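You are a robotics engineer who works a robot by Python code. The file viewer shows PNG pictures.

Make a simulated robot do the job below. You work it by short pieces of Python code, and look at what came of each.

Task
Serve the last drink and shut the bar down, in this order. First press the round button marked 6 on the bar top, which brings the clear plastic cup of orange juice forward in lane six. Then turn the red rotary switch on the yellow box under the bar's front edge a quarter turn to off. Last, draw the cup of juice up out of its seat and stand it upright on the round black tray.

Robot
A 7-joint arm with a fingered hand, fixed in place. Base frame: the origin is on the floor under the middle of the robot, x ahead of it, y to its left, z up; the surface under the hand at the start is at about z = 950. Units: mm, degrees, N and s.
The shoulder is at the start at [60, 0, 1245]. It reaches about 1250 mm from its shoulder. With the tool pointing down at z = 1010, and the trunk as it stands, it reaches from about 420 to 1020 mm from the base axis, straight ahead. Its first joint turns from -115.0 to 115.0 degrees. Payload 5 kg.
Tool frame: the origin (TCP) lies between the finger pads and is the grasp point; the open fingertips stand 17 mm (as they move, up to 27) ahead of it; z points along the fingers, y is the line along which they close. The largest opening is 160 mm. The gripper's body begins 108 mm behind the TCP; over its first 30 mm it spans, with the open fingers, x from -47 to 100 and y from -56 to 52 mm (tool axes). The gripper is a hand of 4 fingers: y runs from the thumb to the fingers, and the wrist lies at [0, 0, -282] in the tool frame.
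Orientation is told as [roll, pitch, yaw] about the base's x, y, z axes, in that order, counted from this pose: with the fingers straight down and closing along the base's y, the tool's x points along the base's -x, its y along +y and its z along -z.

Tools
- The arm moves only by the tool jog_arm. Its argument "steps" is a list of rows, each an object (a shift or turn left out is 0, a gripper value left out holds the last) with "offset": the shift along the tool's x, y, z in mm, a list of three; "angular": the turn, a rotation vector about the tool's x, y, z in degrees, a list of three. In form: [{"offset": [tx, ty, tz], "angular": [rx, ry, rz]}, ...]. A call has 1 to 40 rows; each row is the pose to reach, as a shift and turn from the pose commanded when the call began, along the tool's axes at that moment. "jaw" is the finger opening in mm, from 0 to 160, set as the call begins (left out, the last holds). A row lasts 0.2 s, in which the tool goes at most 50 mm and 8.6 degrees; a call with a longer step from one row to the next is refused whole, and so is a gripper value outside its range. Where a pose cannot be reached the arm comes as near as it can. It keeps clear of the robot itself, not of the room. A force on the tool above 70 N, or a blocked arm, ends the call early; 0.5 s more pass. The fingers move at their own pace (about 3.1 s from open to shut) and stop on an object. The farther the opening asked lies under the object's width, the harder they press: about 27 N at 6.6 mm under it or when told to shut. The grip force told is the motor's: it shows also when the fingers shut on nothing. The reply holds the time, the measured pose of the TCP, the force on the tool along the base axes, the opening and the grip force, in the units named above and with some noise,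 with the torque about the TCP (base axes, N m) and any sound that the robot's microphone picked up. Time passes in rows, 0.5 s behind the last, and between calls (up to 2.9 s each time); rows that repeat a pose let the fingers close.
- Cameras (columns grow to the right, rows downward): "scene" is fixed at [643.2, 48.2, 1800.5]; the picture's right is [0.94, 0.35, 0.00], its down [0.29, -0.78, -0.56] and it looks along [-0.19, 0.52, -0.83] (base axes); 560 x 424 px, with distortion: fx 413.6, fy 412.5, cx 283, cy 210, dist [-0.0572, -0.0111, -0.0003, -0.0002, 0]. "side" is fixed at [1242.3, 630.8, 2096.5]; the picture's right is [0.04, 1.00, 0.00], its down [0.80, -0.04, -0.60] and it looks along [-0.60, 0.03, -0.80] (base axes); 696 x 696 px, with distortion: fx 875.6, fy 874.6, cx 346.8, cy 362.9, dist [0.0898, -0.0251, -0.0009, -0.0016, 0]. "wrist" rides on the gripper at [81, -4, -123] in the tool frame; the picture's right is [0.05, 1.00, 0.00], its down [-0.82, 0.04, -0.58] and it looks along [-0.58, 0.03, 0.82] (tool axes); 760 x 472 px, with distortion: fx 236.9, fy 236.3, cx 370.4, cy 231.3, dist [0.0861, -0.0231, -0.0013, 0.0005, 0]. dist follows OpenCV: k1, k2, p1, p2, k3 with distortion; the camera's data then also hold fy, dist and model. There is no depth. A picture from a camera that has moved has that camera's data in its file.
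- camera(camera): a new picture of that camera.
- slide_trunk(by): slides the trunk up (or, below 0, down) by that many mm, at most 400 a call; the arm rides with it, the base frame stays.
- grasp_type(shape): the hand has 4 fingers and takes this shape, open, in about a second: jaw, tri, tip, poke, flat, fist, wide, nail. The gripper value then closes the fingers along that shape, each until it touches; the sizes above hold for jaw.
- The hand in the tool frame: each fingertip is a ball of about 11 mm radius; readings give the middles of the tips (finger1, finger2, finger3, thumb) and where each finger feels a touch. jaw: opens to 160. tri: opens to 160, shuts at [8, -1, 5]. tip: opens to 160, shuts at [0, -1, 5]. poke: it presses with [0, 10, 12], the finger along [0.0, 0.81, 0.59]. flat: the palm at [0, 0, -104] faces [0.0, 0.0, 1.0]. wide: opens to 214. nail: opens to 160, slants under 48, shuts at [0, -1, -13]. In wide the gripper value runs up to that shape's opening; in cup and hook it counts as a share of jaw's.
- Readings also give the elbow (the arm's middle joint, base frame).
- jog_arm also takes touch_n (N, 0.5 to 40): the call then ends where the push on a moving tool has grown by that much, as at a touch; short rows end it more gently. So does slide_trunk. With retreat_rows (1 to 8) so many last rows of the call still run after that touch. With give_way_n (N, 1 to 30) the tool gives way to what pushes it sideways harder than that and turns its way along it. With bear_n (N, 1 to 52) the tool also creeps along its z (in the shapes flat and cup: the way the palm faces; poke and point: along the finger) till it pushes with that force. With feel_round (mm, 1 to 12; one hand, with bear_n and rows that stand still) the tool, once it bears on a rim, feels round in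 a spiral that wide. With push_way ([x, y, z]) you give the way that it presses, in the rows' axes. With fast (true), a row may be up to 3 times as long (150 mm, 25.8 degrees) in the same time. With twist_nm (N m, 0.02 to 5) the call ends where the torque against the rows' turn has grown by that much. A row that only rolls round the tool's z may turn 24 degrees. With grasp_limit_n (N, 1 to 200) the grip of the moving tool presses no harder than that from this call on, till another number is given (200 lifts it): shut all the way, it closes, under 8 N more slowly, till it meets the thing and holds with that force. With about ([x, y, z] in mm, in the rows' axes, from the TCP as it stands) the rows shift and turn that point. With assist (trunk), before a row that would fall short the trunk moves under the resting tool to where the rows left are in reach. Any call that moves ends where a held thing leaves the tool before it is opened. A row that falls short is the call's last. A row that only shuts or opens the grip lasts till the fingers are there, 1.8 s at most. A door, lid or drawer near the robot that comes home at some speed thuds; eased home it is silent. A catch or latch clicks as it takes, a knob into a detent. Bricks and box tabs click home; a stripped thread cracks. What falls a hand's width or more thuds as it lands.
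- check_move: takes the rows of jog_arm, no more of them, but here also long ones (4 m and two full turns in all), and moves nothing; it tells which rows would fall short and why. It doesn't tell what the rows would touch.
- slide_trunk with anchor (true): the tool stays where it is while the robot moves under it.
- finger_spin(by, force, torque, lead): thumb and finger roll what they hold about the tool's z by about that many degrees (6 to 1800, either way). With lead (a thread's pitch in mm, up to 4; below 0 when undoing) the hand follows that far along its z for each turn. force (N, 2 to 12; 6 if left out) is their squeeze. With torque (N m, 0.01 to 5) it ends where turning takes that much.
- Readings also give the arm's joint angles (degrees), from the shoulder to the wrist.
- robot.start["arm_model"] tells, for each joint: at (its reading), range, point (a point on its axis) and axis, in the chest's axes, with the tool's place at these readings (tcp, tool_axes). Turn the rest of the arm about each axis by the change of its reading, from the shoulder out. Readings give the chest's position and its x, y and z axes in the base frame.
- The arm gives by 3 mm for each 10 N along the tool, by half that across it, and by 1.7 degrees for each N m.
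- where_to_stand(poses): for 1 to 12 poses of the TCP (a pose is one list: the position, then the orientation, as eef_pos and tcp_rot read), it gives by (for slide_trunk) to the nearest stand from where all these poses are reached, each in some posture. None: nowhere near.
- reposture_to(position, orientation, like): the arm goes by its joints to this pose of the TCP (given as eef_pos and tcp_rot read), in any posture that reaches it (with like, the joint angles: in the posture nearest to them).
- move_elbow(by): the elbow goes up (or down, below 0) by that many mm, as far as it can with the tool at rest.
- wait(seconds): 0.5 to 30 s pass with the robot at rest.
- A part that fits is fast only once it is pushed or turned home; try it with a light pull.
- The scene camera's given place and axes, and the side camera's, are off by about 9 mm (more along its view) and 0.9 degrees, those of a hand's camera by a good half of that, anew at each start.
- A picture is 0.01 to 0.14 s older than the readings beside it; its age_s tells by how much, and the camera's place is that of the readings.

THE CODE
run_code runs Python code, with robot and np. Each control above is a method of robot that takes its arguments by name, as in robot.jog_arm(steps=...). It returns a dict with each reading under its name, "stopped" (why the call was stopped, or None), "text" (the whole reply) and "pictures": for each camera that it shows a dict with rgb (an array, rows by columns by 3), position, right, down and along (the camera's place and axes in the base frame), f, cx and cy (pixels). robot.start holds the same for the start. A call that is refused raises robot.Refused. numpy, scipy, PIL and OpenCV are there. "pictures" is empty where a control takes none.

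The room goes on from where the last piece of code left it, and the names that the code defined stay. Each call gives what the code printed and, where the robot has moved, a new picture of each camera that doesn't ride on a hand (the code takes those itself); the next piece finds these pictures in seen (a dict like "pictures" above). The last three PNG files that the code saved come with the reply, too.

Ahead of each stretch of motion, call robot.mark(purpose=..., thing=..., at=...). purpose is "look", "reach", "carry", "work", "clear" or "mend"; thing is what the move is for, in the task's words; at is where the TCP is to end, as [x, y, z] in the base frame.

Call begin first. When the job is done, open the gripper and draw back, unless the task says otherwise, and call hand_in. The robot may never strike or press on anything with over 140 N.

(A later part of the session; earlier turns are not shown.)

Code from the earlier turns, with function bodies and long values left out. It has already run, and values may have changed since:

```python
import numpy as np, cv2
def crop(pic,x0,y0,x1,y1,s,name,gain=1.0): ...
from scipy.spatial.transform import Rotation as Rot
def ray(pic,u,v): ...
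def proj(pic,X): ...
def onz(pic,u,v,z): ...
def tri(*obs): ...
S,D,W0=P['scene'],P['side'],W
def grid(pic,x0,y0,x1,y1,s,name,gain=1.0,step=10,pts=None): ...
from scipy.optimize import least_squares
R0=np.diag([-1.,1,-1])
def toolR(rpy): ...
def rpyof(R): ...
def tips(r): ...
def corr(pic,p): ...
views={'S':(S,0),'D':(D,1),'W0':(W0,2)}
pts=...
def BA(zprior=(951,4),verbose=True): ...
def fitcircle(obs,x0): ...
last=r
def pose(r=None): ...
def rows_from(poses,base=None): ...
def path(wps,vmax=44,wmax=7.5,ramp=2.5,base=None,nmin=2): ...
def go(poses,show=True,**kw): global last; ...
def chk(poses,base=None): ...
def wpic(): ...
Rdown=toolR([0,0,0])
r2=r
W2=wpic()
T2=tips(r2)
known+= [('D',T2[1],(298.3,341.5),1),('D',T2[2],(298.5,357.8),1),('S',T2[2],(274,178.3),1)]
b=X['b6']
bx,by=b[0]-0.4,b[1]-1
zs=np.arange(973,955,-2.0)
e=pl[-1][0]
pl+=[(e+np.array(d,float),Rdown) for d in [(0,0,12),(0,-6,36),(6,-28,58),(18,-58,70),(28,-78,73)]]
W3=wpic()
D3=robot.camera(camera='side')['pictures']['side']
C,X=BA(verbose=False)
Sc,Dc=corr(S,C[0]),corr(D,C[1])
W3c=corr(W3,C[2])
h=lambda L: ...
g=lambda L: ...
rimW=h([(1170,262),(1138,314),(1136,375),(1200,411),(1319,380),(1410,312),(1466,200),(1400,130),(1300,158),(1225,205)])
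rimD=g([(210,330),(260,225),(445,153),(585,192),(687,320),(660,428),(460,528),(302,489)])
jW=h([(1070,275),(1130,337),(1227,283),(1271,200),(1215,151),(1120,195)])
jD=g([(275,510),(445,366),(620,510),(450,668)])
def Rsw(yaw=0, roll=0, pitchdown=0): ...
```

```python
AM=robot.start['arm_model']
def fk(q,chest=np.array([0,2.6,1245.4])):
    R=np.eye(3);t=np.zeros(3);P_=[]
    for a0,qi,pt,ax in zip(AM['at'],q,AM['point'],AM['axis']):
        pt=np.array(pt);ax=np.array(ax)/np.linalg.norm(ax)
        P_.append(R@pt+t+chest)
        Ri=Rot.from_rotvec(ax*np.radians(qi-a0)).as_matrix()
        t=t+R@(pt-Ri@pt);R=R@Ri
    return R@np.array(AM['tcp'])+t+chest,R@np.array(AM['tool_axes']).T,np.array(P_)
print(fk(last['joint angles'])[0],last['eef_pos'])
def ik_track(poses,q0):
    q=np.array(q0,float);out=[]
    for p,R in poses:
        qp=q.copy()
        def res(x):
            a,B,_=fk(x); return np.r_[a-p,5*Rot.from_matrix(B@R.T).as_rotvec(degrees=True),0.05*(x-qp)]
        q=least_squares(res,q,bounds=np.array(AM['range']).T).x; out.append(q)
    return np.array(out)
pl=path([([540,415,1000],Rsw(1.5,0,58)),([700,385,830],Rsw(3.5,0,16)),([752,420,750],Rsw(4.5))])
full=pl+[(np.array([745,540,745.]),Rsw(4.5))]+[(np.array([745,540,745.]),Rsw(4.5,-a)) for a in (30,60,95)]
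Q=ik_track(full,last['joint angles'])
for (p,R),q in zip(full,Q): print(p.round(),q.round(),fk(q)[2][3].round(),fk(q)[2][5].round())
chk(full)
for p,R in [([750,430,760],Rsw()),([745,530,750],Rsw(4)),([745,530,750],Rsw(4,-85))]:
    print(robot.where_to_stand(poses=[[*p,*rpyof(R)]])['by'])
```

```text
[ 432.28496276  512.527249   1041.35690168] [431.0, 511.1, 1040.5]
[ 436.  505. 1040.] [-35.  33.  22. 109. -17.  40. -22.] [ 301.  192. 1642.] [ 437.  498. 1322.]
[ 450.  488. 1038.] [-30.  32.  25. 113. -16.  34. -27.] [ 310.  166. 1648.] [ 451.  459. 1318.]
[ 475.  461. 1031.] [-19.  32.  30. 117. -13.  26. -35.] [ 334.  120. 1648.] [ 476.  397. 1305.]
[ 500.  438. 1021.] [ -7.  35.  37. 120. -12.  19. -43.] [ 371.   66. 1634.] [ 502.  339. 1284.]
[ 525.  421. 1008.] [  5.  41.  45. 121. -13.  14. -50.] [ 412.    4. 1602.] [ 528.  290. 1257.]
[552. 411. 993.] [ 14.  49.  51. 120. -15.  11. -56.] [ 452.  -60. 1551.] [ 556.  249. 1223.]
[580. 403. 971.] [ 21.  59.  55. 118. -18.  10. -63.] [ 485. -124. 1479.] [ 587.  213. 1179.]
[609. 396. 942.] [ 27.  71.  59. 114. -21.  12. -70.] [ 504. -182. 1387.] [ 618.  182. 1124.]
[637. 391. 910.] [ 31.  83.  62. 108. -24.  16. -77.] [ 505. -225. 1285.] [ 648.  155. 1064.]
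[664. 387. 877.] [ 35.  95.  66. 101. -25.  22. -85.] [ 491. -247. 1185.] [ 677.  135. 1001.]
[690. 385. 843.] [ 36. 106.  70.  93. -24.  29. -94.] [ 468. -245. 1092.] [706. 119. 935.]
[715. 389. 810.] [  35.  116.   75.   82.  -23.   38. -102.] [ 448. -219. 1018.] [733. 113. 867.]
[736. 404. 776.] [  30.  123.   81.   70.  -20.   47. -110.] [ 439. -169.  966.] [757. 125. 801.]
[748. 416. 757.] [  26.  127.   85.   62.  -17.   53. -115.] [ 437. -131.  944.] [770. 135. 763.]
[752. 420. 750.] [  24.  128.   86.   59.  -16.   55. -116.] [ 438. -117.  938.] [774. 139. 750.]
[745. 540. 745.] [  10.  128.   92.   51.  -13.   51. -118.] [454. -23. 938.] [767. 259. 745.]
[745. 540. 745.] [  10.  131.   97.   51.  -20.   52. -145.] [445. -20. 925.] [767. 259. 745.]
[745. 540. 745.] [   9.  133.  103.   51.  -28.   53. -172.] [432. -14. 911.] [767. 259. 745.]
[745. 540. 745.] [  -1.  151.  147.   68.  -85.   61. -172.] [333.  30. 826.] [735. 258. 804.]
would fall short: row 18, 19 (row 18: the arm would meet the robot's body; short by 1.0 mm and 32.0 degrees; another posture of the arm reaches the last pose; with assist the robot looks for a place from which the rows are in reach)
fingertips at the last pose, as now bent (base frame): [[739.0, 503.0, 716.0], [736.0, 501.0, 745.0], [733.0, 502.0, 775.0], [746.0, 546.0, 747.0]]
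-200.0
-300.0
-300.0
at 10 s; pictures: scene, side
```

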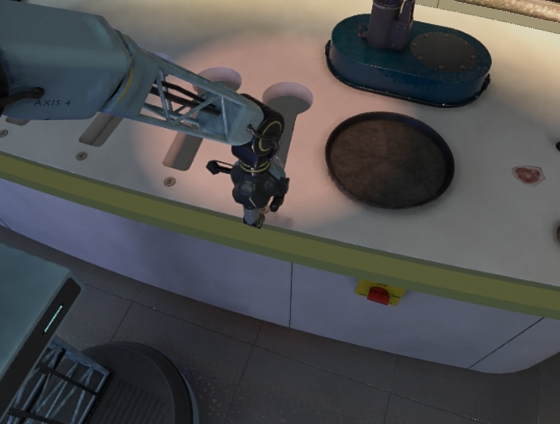

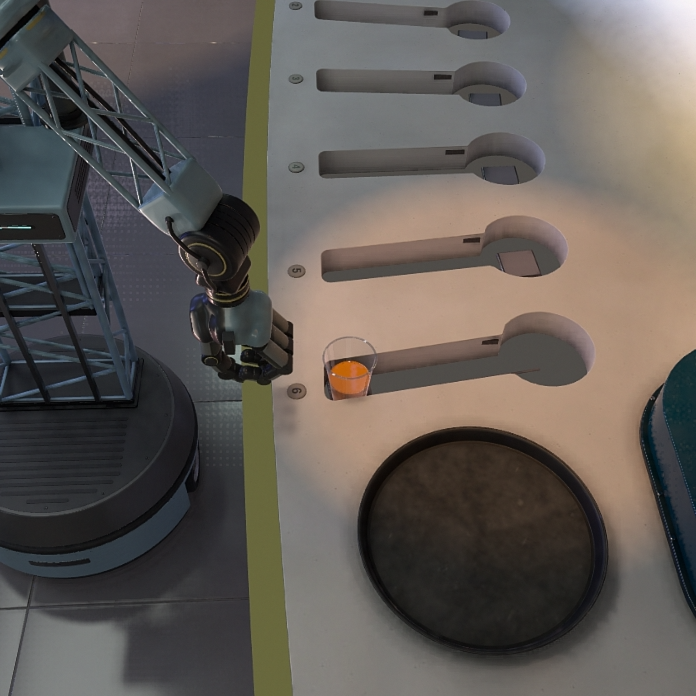

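```python
rng=np.random.default_rng(0)
lim=np.array(AM['range']).T
def ik_q3(p,R,q3,dz=0,seed=None):
    ch=np.array([0,2.6,1245.4+dz]);sols=[]
    for s in ([[-20,90,q3,50,a,b,c] for a,b,c in [(-80,70,-90),(-80,70,90),(80,-70,90),(80,-70,-90),(0,50,0)]] if seed is None else [seed]):
        def res(x):
            a,B,_=fk(x,ch); return np.r_[a-p,5*Rot.from_matrix(B@R.T).as_rotvec(degrees=True),x[2]-q3]
        o=least_squares(res,np.array(s,float))
        if o.cost<1e-3:
            x=(o.x+180)%360-180
            if x[3]>0 and x[1]>0 and not any(np.abs(x-y).max()<2 for y in sols): sols.append(x)
    return sols
for dz in (0,-250):
  for q3 in (-30,0,30,60,90):
    for s in ik_q3(np.array([745,540,745.]),Rsw(4.5),q3,dz):
        if s[5]>0: print(dz,q3,s.round(),fk(s,np.array([0,2.6,1245.4+dz]))[2][3].round())
# option B: thumb on top
plB=path([([540,415,1000],Rsw(1.5,70,58)),([700,385,830],Rsw(3.5,150,16)),([752,420,750],Rsw(4.5,179))])
fullB=plB+[(np.array([745,540,745.]),Rsw(4.5,179))]+[(np.array([745,540,745.]),Rsw(4.5,180-a)) for a in (30,60,95)]
print(len(plB)); chk(fullB)
```

```text
0 -30 [ -34.  103.  -30.   51.  136.   96. -143.] [ 467.  254. 1097.]
0 0 [ -20.   99.    0.   51.  103.   82. -151.] [ 517.  168. 1124.]
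0 30 [  -6.  103.   30.   51.   71.   67. -150.] [ 534.   70. 1097.]
0 60 [   6.  114.   60.   51.   32.   54. -139.] [ 510.   -4. 1026.]
0 90 [  10.  128.   90.   51.  -11.   51. -119.] [458. -23. 942.]
-250 -30 [ -39.   75.  -30.   80.  127.  101. -142.] [ 457.  295. 1086.]
-250 0 [ -20.   70.    0.   80.  103.   82. -151.] [ 516.  168. 1123.]
-250 30 [  -1.   75.   30.   80.   81.   62. -152.] [ 552.   32. 1086.]
-250 60 [  14.   91.   60.   80.   45.   41. -138.] [553. -85. 969.]
-250 90 [ 21. 114.  90.  80. -17.  35. -97.] [ 503. -118.  795.]
29
every row is in reach
fingertips at the last pose, as now bent (base frame): [[761.0, 505.0, 778.0], [764.0, 504.0, 748.0], [766.0, 505.0, 718.0], [746.0, 546.0, 747.0]]
at 10 s; pictures: scene, side
```

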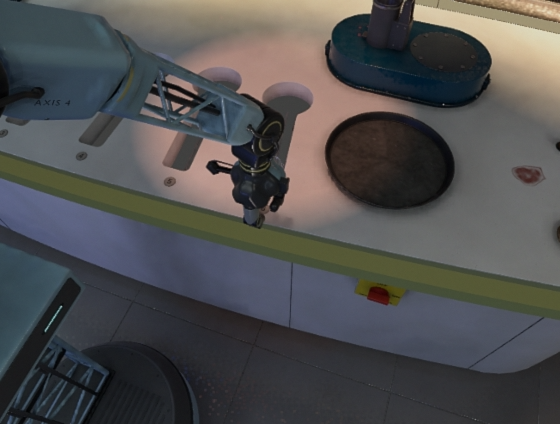

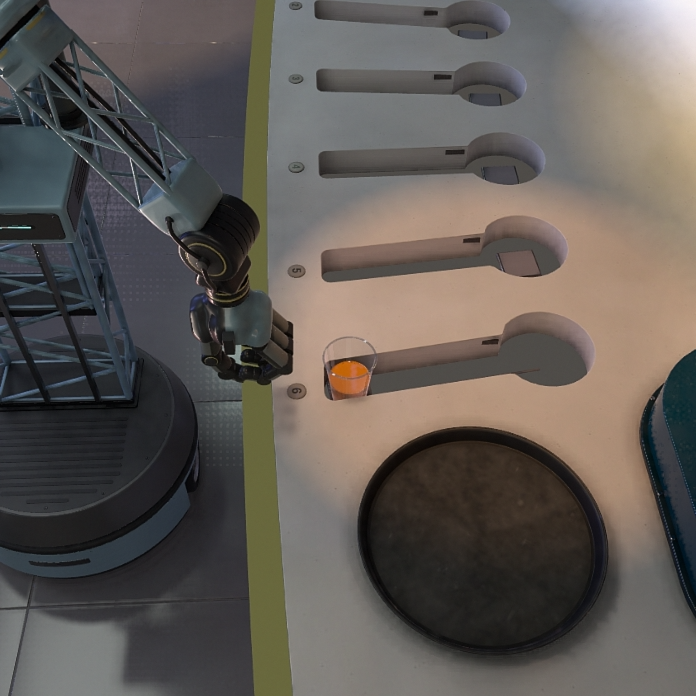

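```python
robot.mark(purpose='reach',thing='red rotary switch',at=[752,415,765])
last=robot.grasp_type(shape='jaw'); print(last['eef_pos'],last['tcp_rot'],last['width'],last['force'])
plB=path([([540,420,1005],Rsw(1.5,65,62)),([690,385,850],Rsw(3.5,140,22)),([752,415,765],Rsw(4.5,180))],wmax=8.2,ramp=2)
print(len(plB))
# clearance of open finger tips and camera from the bar's front edge
for p,R in plB[::3]:
    pts_=p+np.array([[30,101,17],[-30,101,17],[0,-106,17],[100,0,-123]])@R.T
    print(p.round(),[(int(a[1]),int(a[2])) for a in pts_])
c=chk(plB)
if 'every row is in reach' in c['text']:
    r4=go(plB,jaw=60)
    W4=wpic(); grid(W4,0,0,760,472,2,'a.png',1.3,20)
```

```text
[431.0, 511.3, 1040.5] [0.0, 0.2, -0.5] 158.1 [0.8, 0.2, -0.1]
26
[ 434.  508. 1040.] [(610, 1025), (607, 1024), (402, 1022), (510, 1164)]
[ 468.  471. 1035.] [(576, 1034), (554, 1027), (376, 1004), (487, 1168)]
[ 508.  437. 1020.] [(530, 1032), (491, 1015), (372, 983), (460, 1164)]
[ 549.  417. 1000.] [(483, 1015), (435, 986), (388, 969), (434, 1154)]
[594. 402. 962.] [(444, 959), (399, 919), (403, 960), (395, 1119)]
[641. 390. 910.] [(409, 881), (374, 838), (416, 942), (349, 1052)]
[684. 385. 857.] [(386, 801), (366, 763), (425, 921), (305, 968)]
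[720. 393. 811.] [(398, 725), (388, 704), (425, 904), (290, 871)]
[750. 413. 769.] [(430, 668), (425, 666), (431, 874), (298, 774)]
every row is in reach
fingertips at the last pose, as now bent (base frame): [[783.0, 428.0, 681.0], [754.0, 426.0, 682.0], [724.0, 423.0, 681.0], [753.0, 425.0, 855.0]]
time: 16.4
eef_pos: [753.3, 417.2, 768.4]
tcp_rot: [-90.0, 0.5, -175.2]
force: [-0.2, 0.4, 0.1]
moment: [0.01, -0.04, 0.01]
width: 59.1
finger_force: 0.1
shape: jaw
fingertips: [[30.2, 39.8, 6.3], [-0.8, 39.7, 6.5], [-30.8, 40.0, 5.4], [0.0, -41.3, 3.8]]
joint angles: [11.2, 102.1, 40.0, 60.8, 51.5, 63.5, 31.9]
elbow: [537.0, -68.3, 1110.4]
joints allow a turn about the tool's z of: [140.0, -110.0]
trunk travel left (down, up): [-600.0, 390.0]
chest position: [0.1, 2.3, 1245.5]
chest axes: [[1.0, -0.0001, -0.0001], [0.0001, 1.0, 0.0], [0.0001, 0.0, 1.0]]
at 16 s; pictures: scene, side, a.png
```

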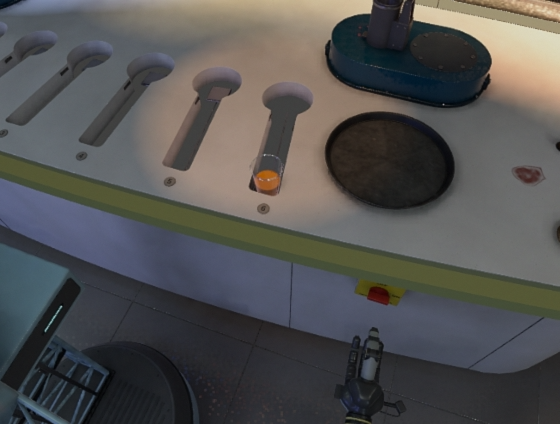

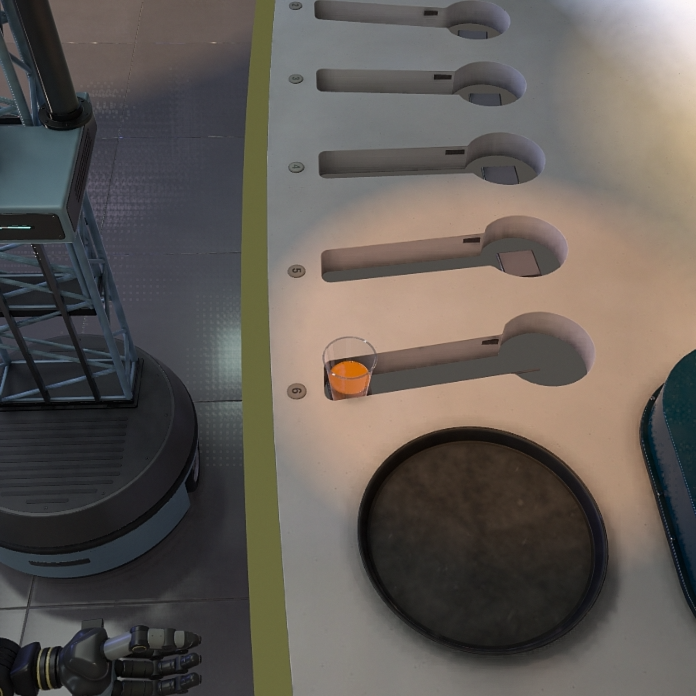

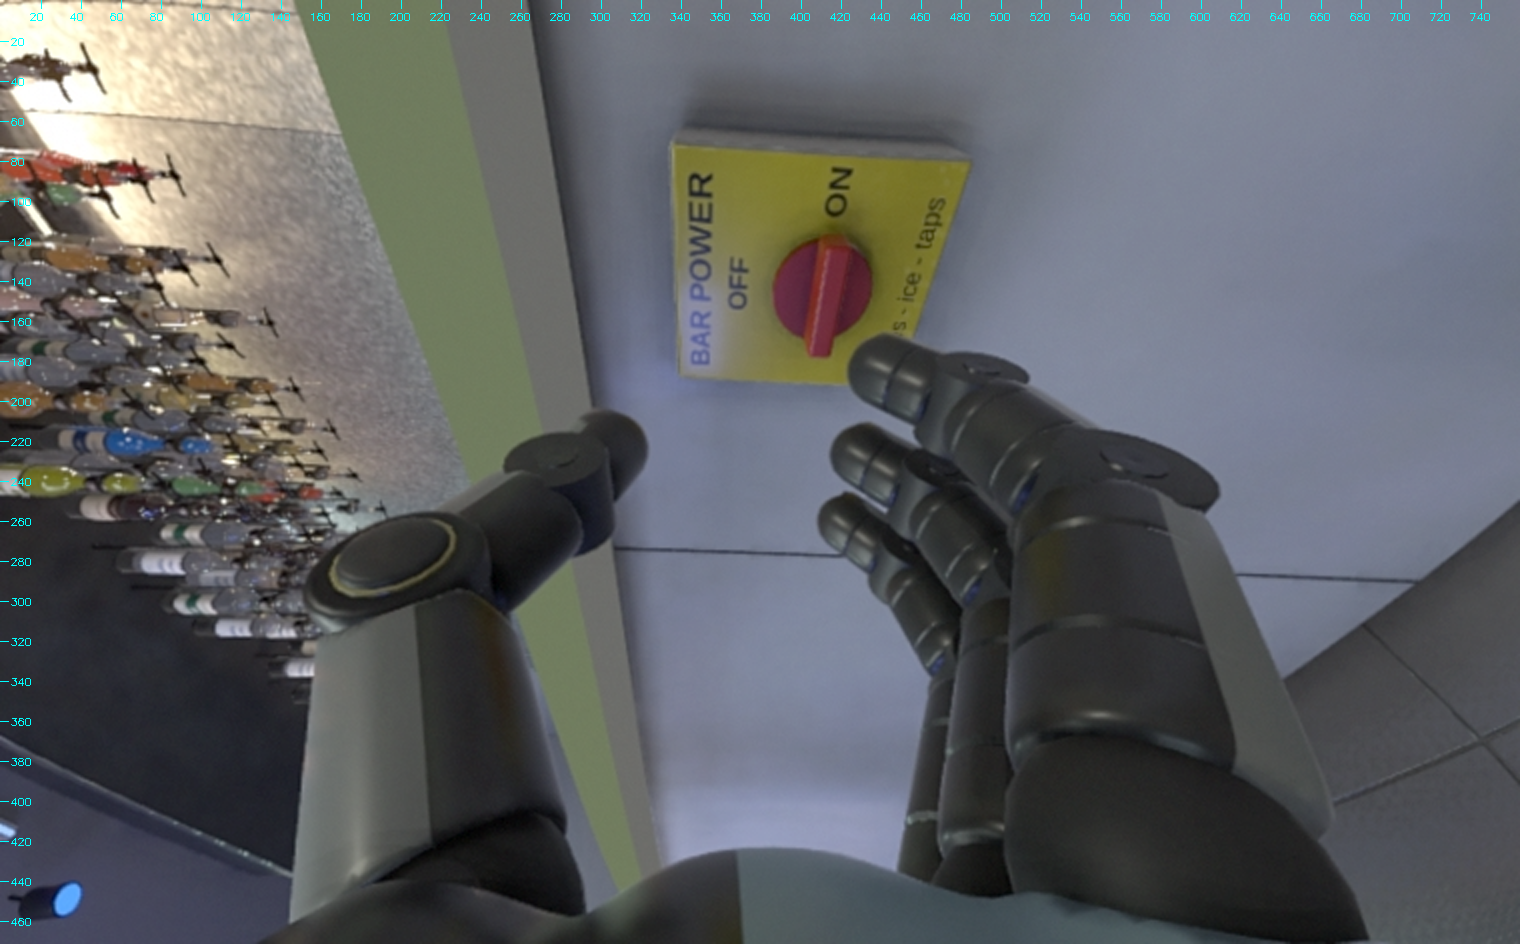

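```python
S4=seen['scene']; D4=seen['side']
grid(W4,325,55,495,200,7,'a.png',1.3,10)
T4=tips(r4)
grid(S4,330,270,420,400,9,'b.png',1.7,5,pts=proj(Sc,T4))
grid(D4,100,605,220,696,8,'c.png',1.7,5,pts=proj(Dc,T4))
print(proj(Sc,T4),proj(Dc,T4))
```

```text
[[380.00048359 344.5062966 ]
 [368.21801501 341.64136166]
 [356.78055971 339.39063467]
 [373.81425438 332.95547899]] [[193.65538177 679.5437891 ]
 [193.64546578 659.13671472]
 [192.82298152 640.18051405]
 [184.79210188 640.26485944]]
at 16 s; pictures: a.png, b.png, c.png
```

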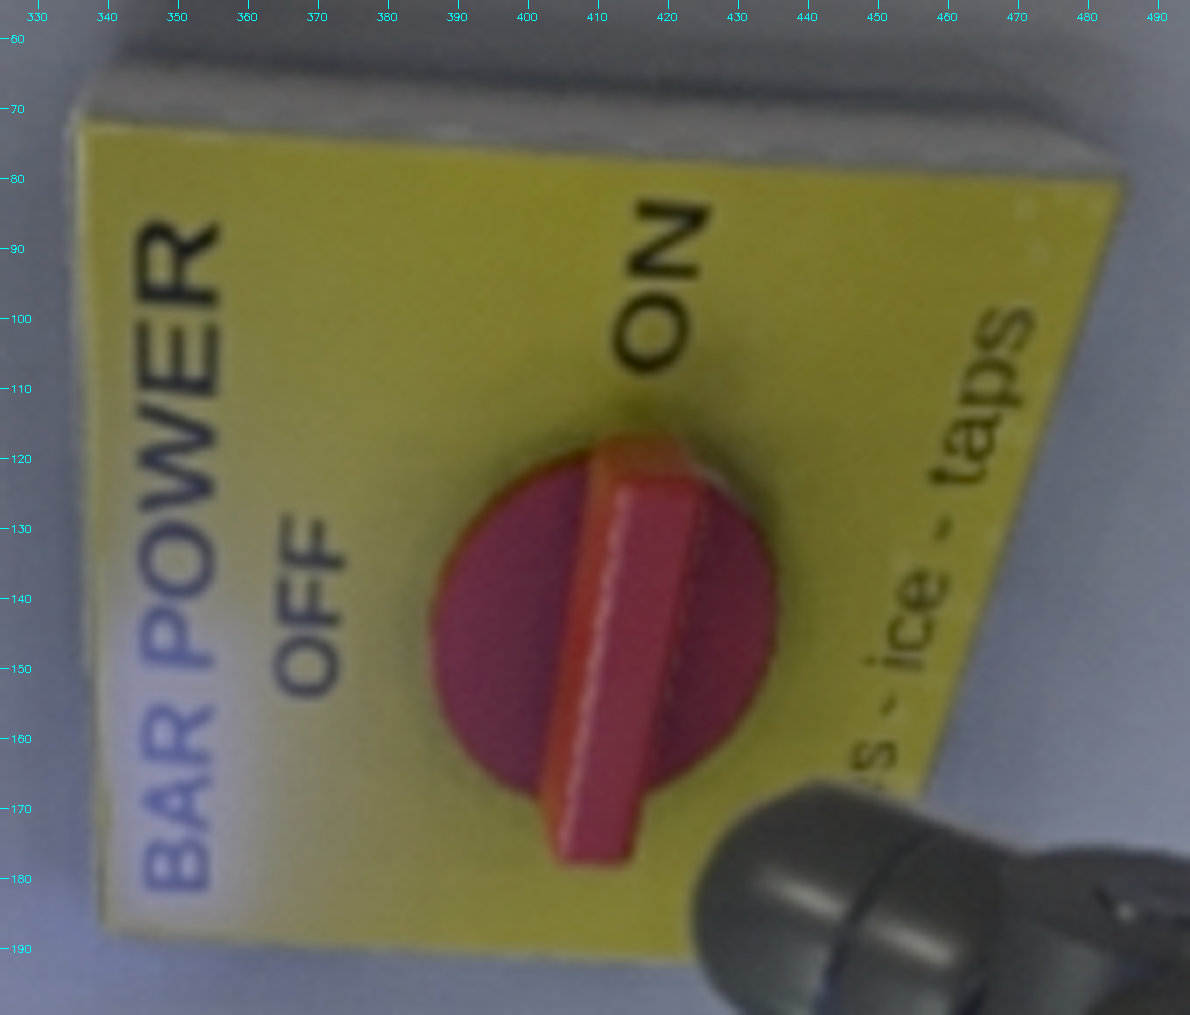

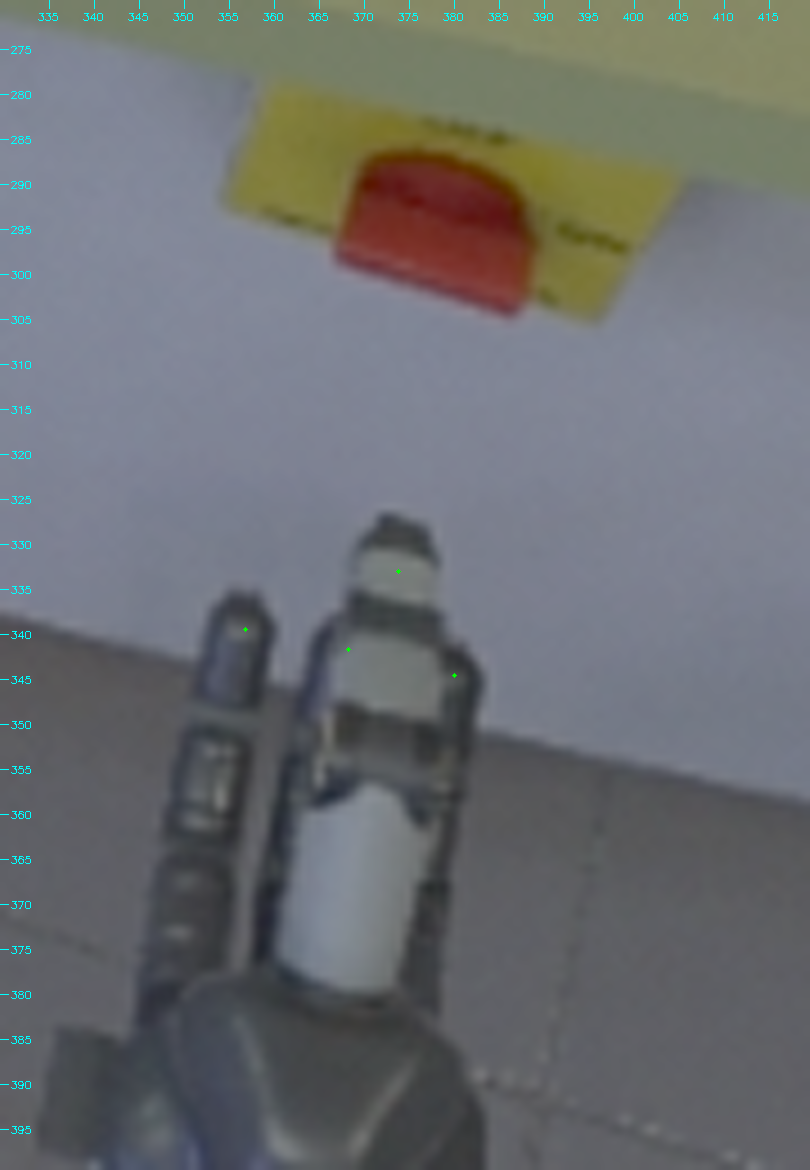

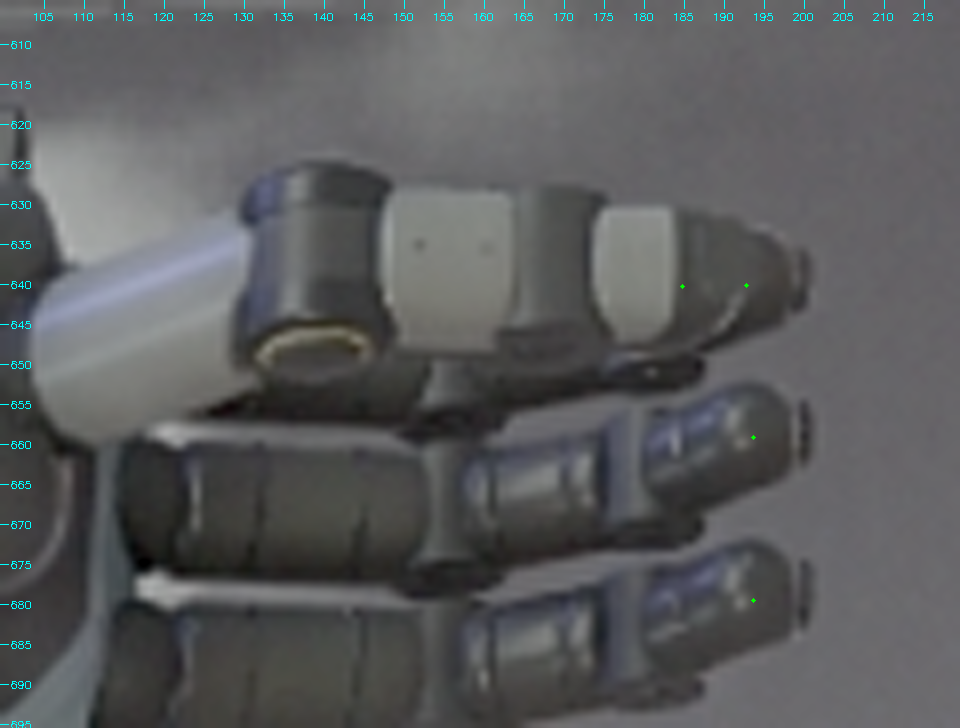

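```python
views['W4']=(W4,2)
known+=[('S',T4[2],(356.3,339.3),1),('S',T4[0],(379.5,344.8),1),('D',T4[1],(192.8,658.7),1),('D',T4[0],(192.8,678.5),1),
 ('W4',T4[0],(442.5,185),2),('W4',T4[1],(430.5,226.5),2),('W4',T4[2],(422,259.5),2),('W4',T4[3],(305,222),2.5)]
pts['plateBR']=[('S',396.2,305.8),('W4',485.5,80.5)]
pts['hL']=[('S',366.6,297.8),('W4',404.3,177.8)]
pts['hR']=[('S',387.3,303.5),('W4',413.2,122.8)]
pts['ON']=[('S',395.5,296),('W4',419,95.5)]
pts['OFF']=[('S',381.5,284.2),('W4',368.7,141)]
C,X=BA()
Sc,Dc=corr(S,C[0]),corr(D,C[1]); W4c=corr(W4,C[2])
def swmodel(x):
    c=x[:3]; yaw=np.radians(x[3]); ex=np.array([np.cos(yaw),np.sin(yaw),0]); n=np.array([-np.sin(yaw),np.cos(yaw),0]); ez=np.array([0,0,1.])
    a,top,bot,L,t,hh,ox=x[4:11]
    f=lambda u,w,d=0: c+u*ex+w*ez-d*n
    return [(W4c,f(ox+a,top),(335.8,72)),(W4c,f(ox+a,-bot),(485.5,80.5)),(W4c,f(ox-a,top),(339.3,187.5)),(Sc,f(ox+a,-bot),(396.2,305.8)),(Sc,f(ox-a,-bot),(354,292.8)),
      (W4c,f(L,t,hh),(413,122.8)),(W4c,f(L,-t,hh),(425.7,123.3)),(W4c,f(-L,t,hh),(404,178)),(W4c,f(-L,-t,hh),(414.8,178.5)),(Sc,f(-L,t,hh),(366.6,297.3)),(Sc,f(L,t,hh),(387.5,303.2)),
      (W4c,f(L,t,x[11]),(409.5,117.2)),(W4c,f(L,-t,x[11]),(421.3,117.5)),(W4c,f(0,x[12],x[11]),(386,144)),(W4c,f(0,-x[12],x[11]),(435.3,145))]
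o=least_squares(lambda x:np.concatenate([proj(p,Y)[0]-uv for p,Y,uv in swmodel(x)]),[745,570,730,4.5,60,70,60,30,6,35,0,8,27])
print(o.x.round(1),o.fun.round(1)); SW=o.x
```

```text
cost 27.16899638223673 zt 951.4551704903206 0.9529447138957102
[[ 4.34 -3.56 -7.92 -0.48 -0.7  -0.94]
 [ 2.15 -6.32  2.59 -0.52 -0.1   0.56]
 [-1.63 -3.95 -5.23  0.47 -0.58 -0.23]]
b3 [-433.4  592.6  951.5] [2.4 1.6 1.1]
b4 [-140.7  591.7  951.6] [0.9 1.  1. ]
b5 [140.6 591.6 951.4] [0.9 0.9 1. ]
b6 [406.6 591.1 951.5] [0.5 0.6 0.9]
rim [ 336.6 1006.1 1009. ] [3.2 2.4 4. ]
juice [ 335.3 1008.1  954.9] [3.3 2.5 4.4]
pit6 [ 330.9 1011.6  950.3] [2.2 1.9 2. ]
sled6 [300.1 971.2 899. ] [3.5 2.5 4.7]
sens6 [303.5 920.4 938.4] [3.3 2.3 4.3]
stain [1050.7  936.   950.8] [3.3 3.4 2.1]
plateBR [813.8 578.  659.1] [1.1 3.9 2.1]
hL [724.4 545.3 726.9] [1.7 2.8 1.3]
hR [782.  546.4 727.5] [1.2 3.1 1.3]
ON [798.8 578.3 720.5] [1.1 3.3 1.4]
OFF [751.3 577.6 768.8] [1.4 2.9 1.2]
[752.1 578.9 721.4   1.3  62.1  82.7  63.3  28.7   6.2  32.1  -1.    8.1
  27.9] [-0.  -0.4 -0.1  0.2  0.1  0.1 -0.8 -0.6  0.2  0.5  0.   0.4 -0.1  0.5
 -0.3 -0.1 -0.3 -0.1  0.7 -0.1  0.2 -0.1  0.3 -0.7  0.2 -0.4  0.1 -0.4
  0.   1.1]
at 16 s; pictures: none, as the robot has not moved
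```

```python
def cmd_pose():
    # the pose that is commanded now, from a dry run with no shift
    r=robot.check_move(steps=[{'offset':[0,0,0]}]); return r['text']
print(cmd_pose(), T4.round(1))
robot.mark(purpose='reach',thing='red rotary switch',at=[749,552,721.5])
pl=path([([750,470,730],Rsw(2,180)),([749,512,721.5],Rsw(0.7,180))],vmax=36,ramp=1.5)
r5=go(pl,jaw=40)
W5=wpic(); W5c=corr(W5,C[2])
mp=np.array([Y for _,Y,_ in swmodel(SW)])
grid(W5,220,20,540,300,4,'a.png',1.3,10,pts=proj(W5c,mp))
print(proj(W5c,mp).round(1))
```

```text
every row is in reach
fingertips at the last pose, as now bent (base frame): [[784.0, 426.0, 727.0], [754.0, 425.0, 727.0], [724.0, 421.0, 727.0], [754.0, 422.0, 809.0]] [[783.2 426.  728.9]
 [752.3 423.6 728.7]
 [722.5 420.  728.1]
 [752.6 421.  809.7]]
time: 17.9
eef_pos: [749.7, 510.7, 718.6]
tcp_rot: [-90.1, 0.0, -179.2]
force: [0.0, -0.8, -0.2]
moment: [0.0, -0.02, -0.01]
width: 38.2
finger_force: 0.1
shape: jaw
fingertips: [[29.7, 29.7, 6.8], [0.2, 30.0, 6.2], [-30.2, 30.4, 7.5], [-0.3, -30.5, 3.0]]
joint angles: [3.1, 109.3, 44.3, 52.2, 55.1, 58.5, 30.4]
elbow: [522.1, 4.0, 1050.8]
joints allow a turn about the tool's z of: [140.0, -30.0]
trunk travel left (down, up): [-600.0, 390.0]
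chest position: [0.2, 2.2, 1245.4]
chest axes: [[1.0, -0.0002, -0.0001], [0.0002, 1.0, 0.0], [0.0001, 0.0, 1.0]]
[[252.7  90.7]
 [462.1 103.9]
 [283.7 236. ]
 [462.1 103.9]
 [427.3 241.3]
 [362.3 160.8]
 [380.2 161.7]
 [360.1 229.2]
 [374.9 229.8]
 [360.1 229.2]
 [362.3 160.8]
 [362.9 150.2]
 [378.9 151. ]
 [335.8 183.8]
 [402.1 186.8]]
at 18 s; pictures: scene, side, a.png
```

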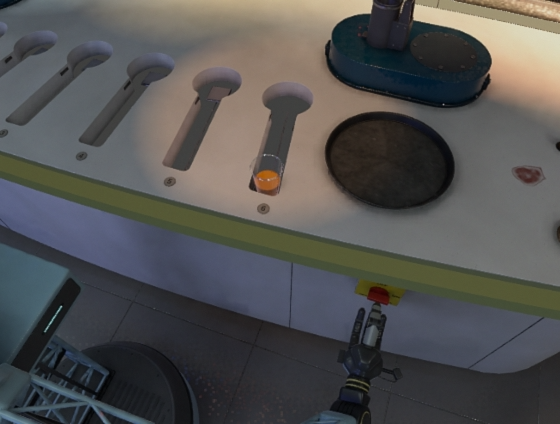

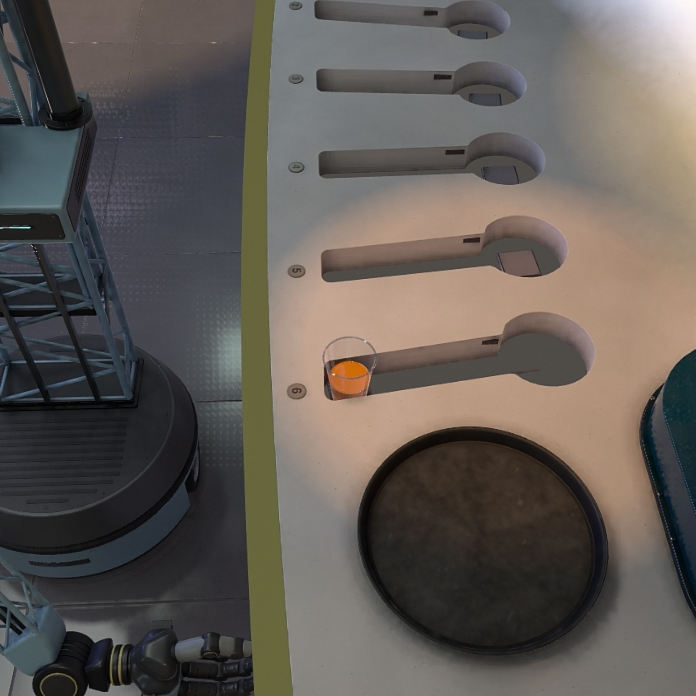

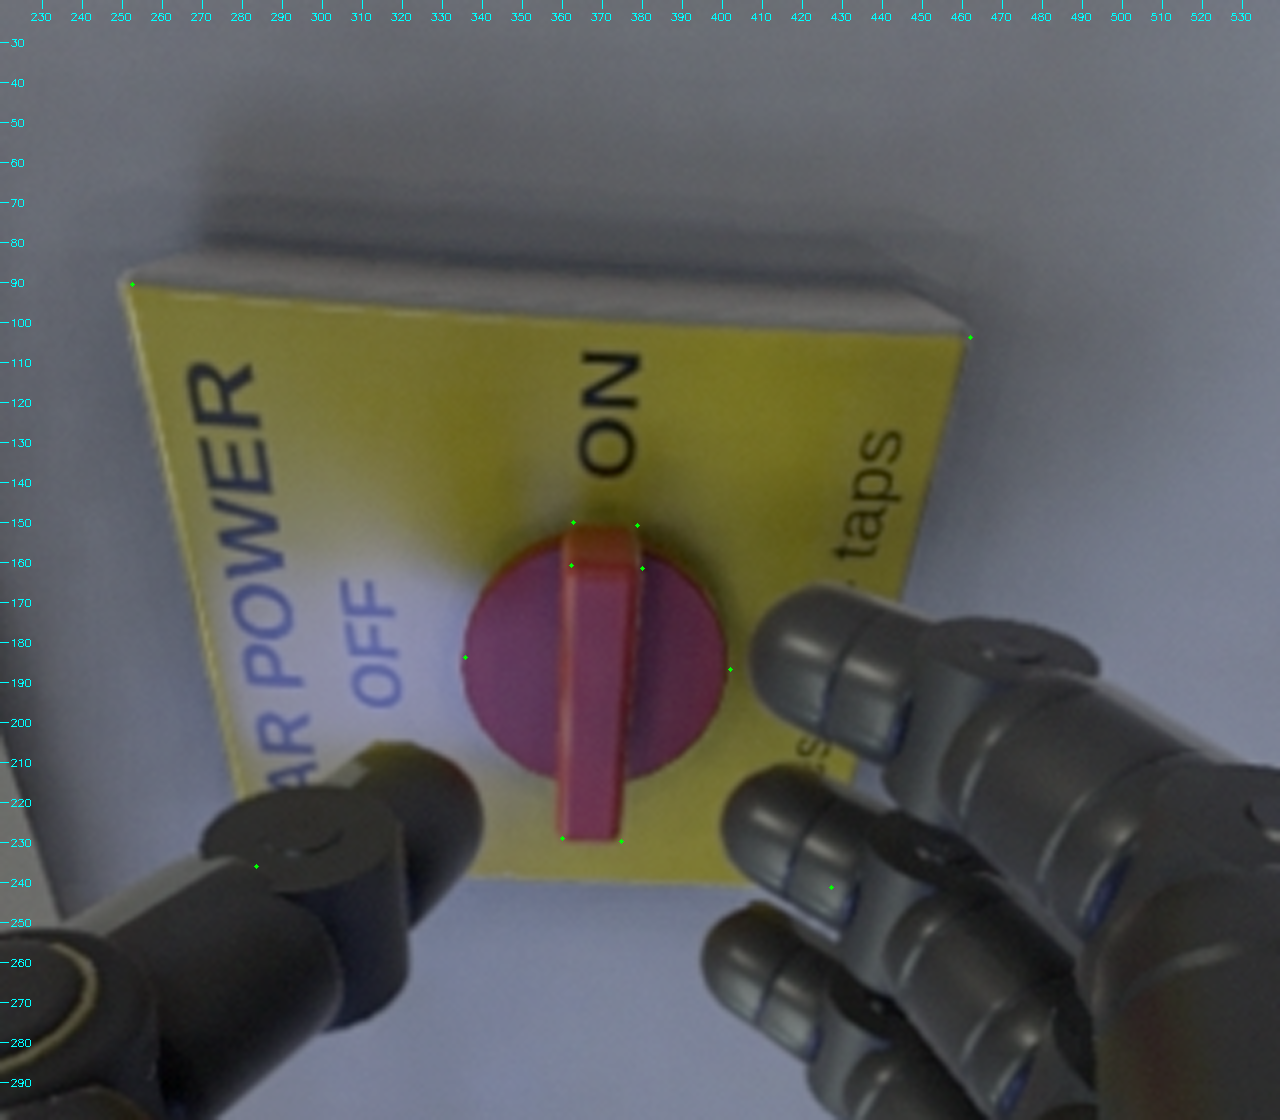

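```python
print(cmd_pose(), tips(r5).round(1))
ax=np.array([752.4,552,721.8])
def swpose(a,y=552,off=-3.5):
    R=Rsw(0.7,180-a); return (np.array([ax[0],y,ax[2]])+R@np.array([off,0,0]),R)
seq=[swpose(0,532),swpose(0)]+[swpose(a) for a in np.linspace(0,96,13)[1:]]
chk(seq)
chk([swpose(0),swpose(45),swpose(95)])
print(robot.where_to_stand(poses=[[*swpose(a)[0],*rpyof(swpose(a)[1])] for a in (0,45,85,95)])['text'])
```

```text
every row is in reach
fingertips at the last pose, as now bent (base frame): [[779.0, 520.0, 690.0], [749.0, 520.0, 690.0], [719.0, 519.0, 690.0], [750.0, 517.0, 751.0]] [[779.3 518.  688.9]
 [749.8 517.  688.6]
 [719.4 517.8 688.2]
 [749.4 513.6 749.1]]
every row is in reach
fingertips at the last pose, as now bent (base frame): [[780.0, 561.0, 752.0], [782.0, 561.0, 722.0], [785.0, 561.0, 693.0], [722.0, 558.0, 716.0]]
every row is in reach
fingertips at the last pose, as now bent (base frame): [[780.0, 561.0, 752.0], [783.0, 561.0, 722.0], [785.0, 561.0, 692.0], [722.0, 558.0, 717.0]]
by: -400.0
at 18 s; pictures: scene, side
```

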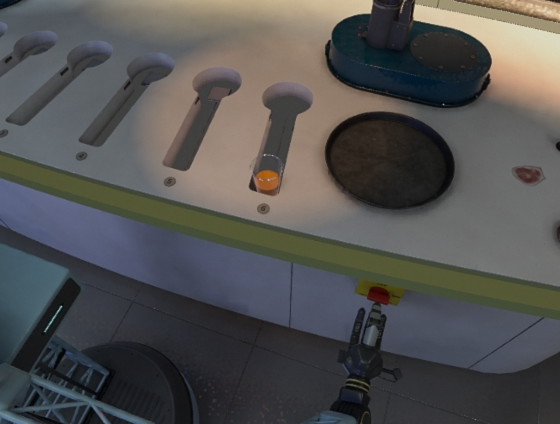

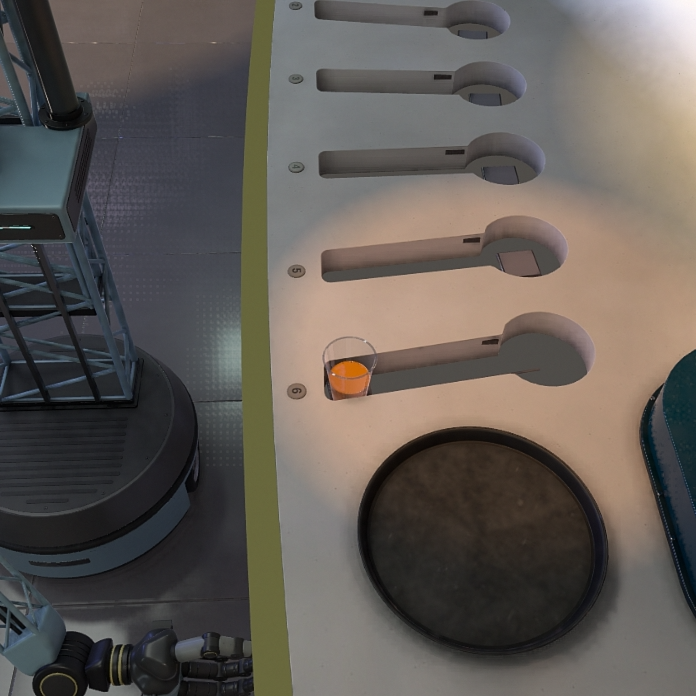

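```python
import re,json
def cpose():
    t=robot.check_move(steps=[{'offset':[0,0,0]}])['text']
    A=np.array(json.loads(re.search(r'base frame\): (\[\[.*\]\])',t).group(1)))
    p,R=pose(); return p+(A-tips(last)).mean(0),R
def go2(wps=None,poses=None,show=True,pk={},**kw):
    global last
    base=cpose()
    if poses is None: poses=path(wps,base=base,**pk)
    last=robot.jog_arm(steps=rows_from(poses,base),**kw)
    if show: print(last['text'])
    return last
print(cpose()[0])
robot.mark(purpose='reach',thing='red rotary switch',at=list(map(float,swpose(0)[0].round(1))))
r6=go2([swpose(0,552.5)],pk=dict(vmax=5,ramp=1),touch_n=6,jaw=30)
W6=wpic(); W6c=corr(W6,C[2])
grid(W6,220,60,540,320,4,'a.png',1.3,10,pts=proj(W6c,mp))
print(tips(r6).round(1))
```

```text
[749.48237616 513.10167309 720.1397235 ]
time: 20.0
eef_pos: [749.3, 551.9, 721.6]
tcp_rot: [-90.1, 0.0, -179.2]
force: [-0.2, -1.0, -0.3]
moment: [0.0, -0.01, 0.0]
width: 30.7
finger_force: 0.1
shape: jaw
fingertips: [[30.6, 26.5, 7.3], [-0.8, 26.5, 6.4], [-30.0, 26.4, 7.6], [0.0, -26.7, 3.7]]
touch: [-, [6.3, 24.0, 19.2], -, -]
joint angles: [-0.9, 110.2, 45.9, 48.7, 55.9, 57.3, 31.4]
elbow: [515.4, 39.0, 1041.7]
joints allow a turn about the tool's z of: [140.0, -20.0]
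trunk travel left (down, up): [-600.0, 390.0]
chest position: [0.2, 2.5, 1245.4]
chest axes: [[1.0, -0.0001, -0.0001], [0.0001, 1.0, -0.0002], [0.0001, 0.0002, 1.0]]
[[779.8 559.7 695.1]
 [748.4 558.3 695.1]
 [719.2 559.1 695.2]
 [749.2 555.6 748.3]]
at 20 s; pictures: scene, side, a.png
```

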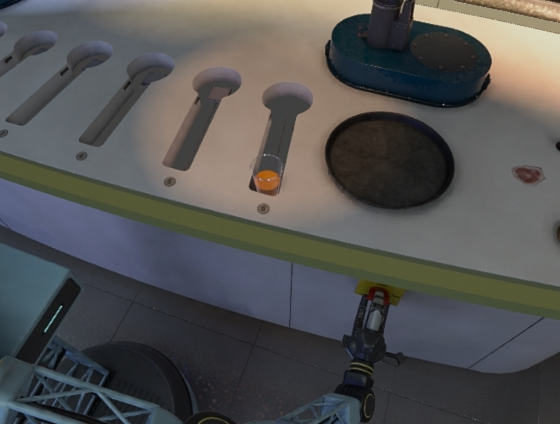

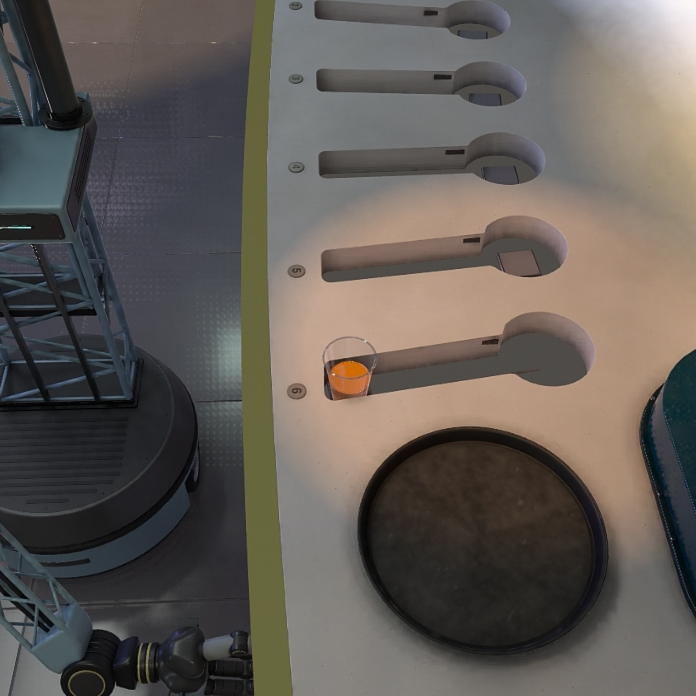

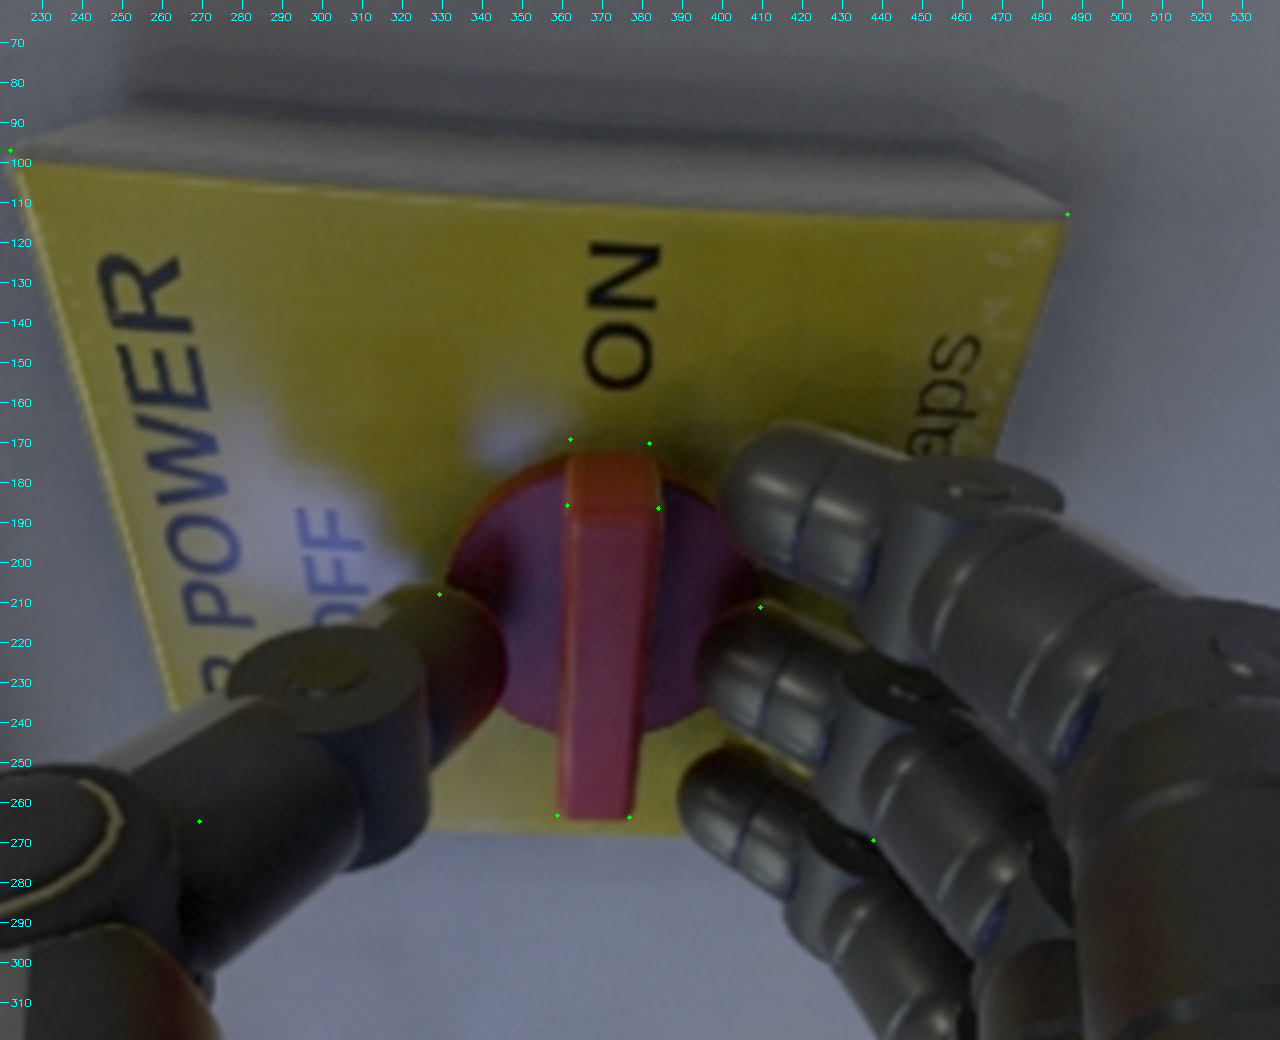

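```python
turn=[swpose(a,551) for a in (3,9,17,25,33,41,49,57,65,73,80,86,90,92)]
c=chk(turn,cpose())
if 'every row is in reach' in c['text']:
    robot.mark(purpose='work',thing='red rotary switch',at=list(map(float,swpose(0,551)[0].round(1))))
    r7=go2(poses=[swpose(0,551)]*3,jaw=0)
    W7=wpic(); grid(W7,220,60,540,320,4,'a.png',1.3,10)
    chk(turn,cpose())
```

```text
every row is in reach
fingertips at the last pose, as now bent (base frame): [[778.0, 558.0, 749.0], [778.0, 557.0, 719.0], [779.0, 558.0, 689.0], [725.0, 555.0, 717.0]]
time: 21.1
eef_pos: [749.7, 549.8, 722.1]
tcp_rot: [-90.1, -0.1, -179.7]
force: [-0.3, -0.4, -0.5]
mean force: [-0.04, -0.18, -0.57]
moment: [-0.01, 0.04, -0.05]
width: 8.1
finger_force: 14.2
shape: jaw
fingertips: [[30.1, 17.2, 7.7], [0.6, 17.0, 7.6], [-30.2, 17.4, 5.7], [0.2, -17.0, 5.1]]
touch: [[30.3, 7.9, 7.2], [0.1, 8.2, 6.7], [-27.0, 8.0, 5.8], [0.3, -5.7, 4.7]]
joint angles: [-0.3, 110.1, 46.1, 49.8, 56.2, 56.6, 30.7]
elbow: [518.0, 33.7, 1044.9]
joints allow a turn about the tool's z of: [140.0, -20.0]
trunk travel left (down, up): [-600.0, 390.0]
chest position: [0.2, 2.4, 1245.4]
chest axes: [[1.0, 0.0, -0.0001], [0.0, 1.0, -0.0001], [0.0001, 0.0001, 1.0]]
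every row is in reach
fingertips at the last pose, as now bent (base frame): [[768.0, 559.0, 749.0], [769.0, 559.0, 719.0], [770.0, 558.0, 689.0], [735.0, 556.0, 718.0]]
at 21 s; pictures: scene, side, a.png
```

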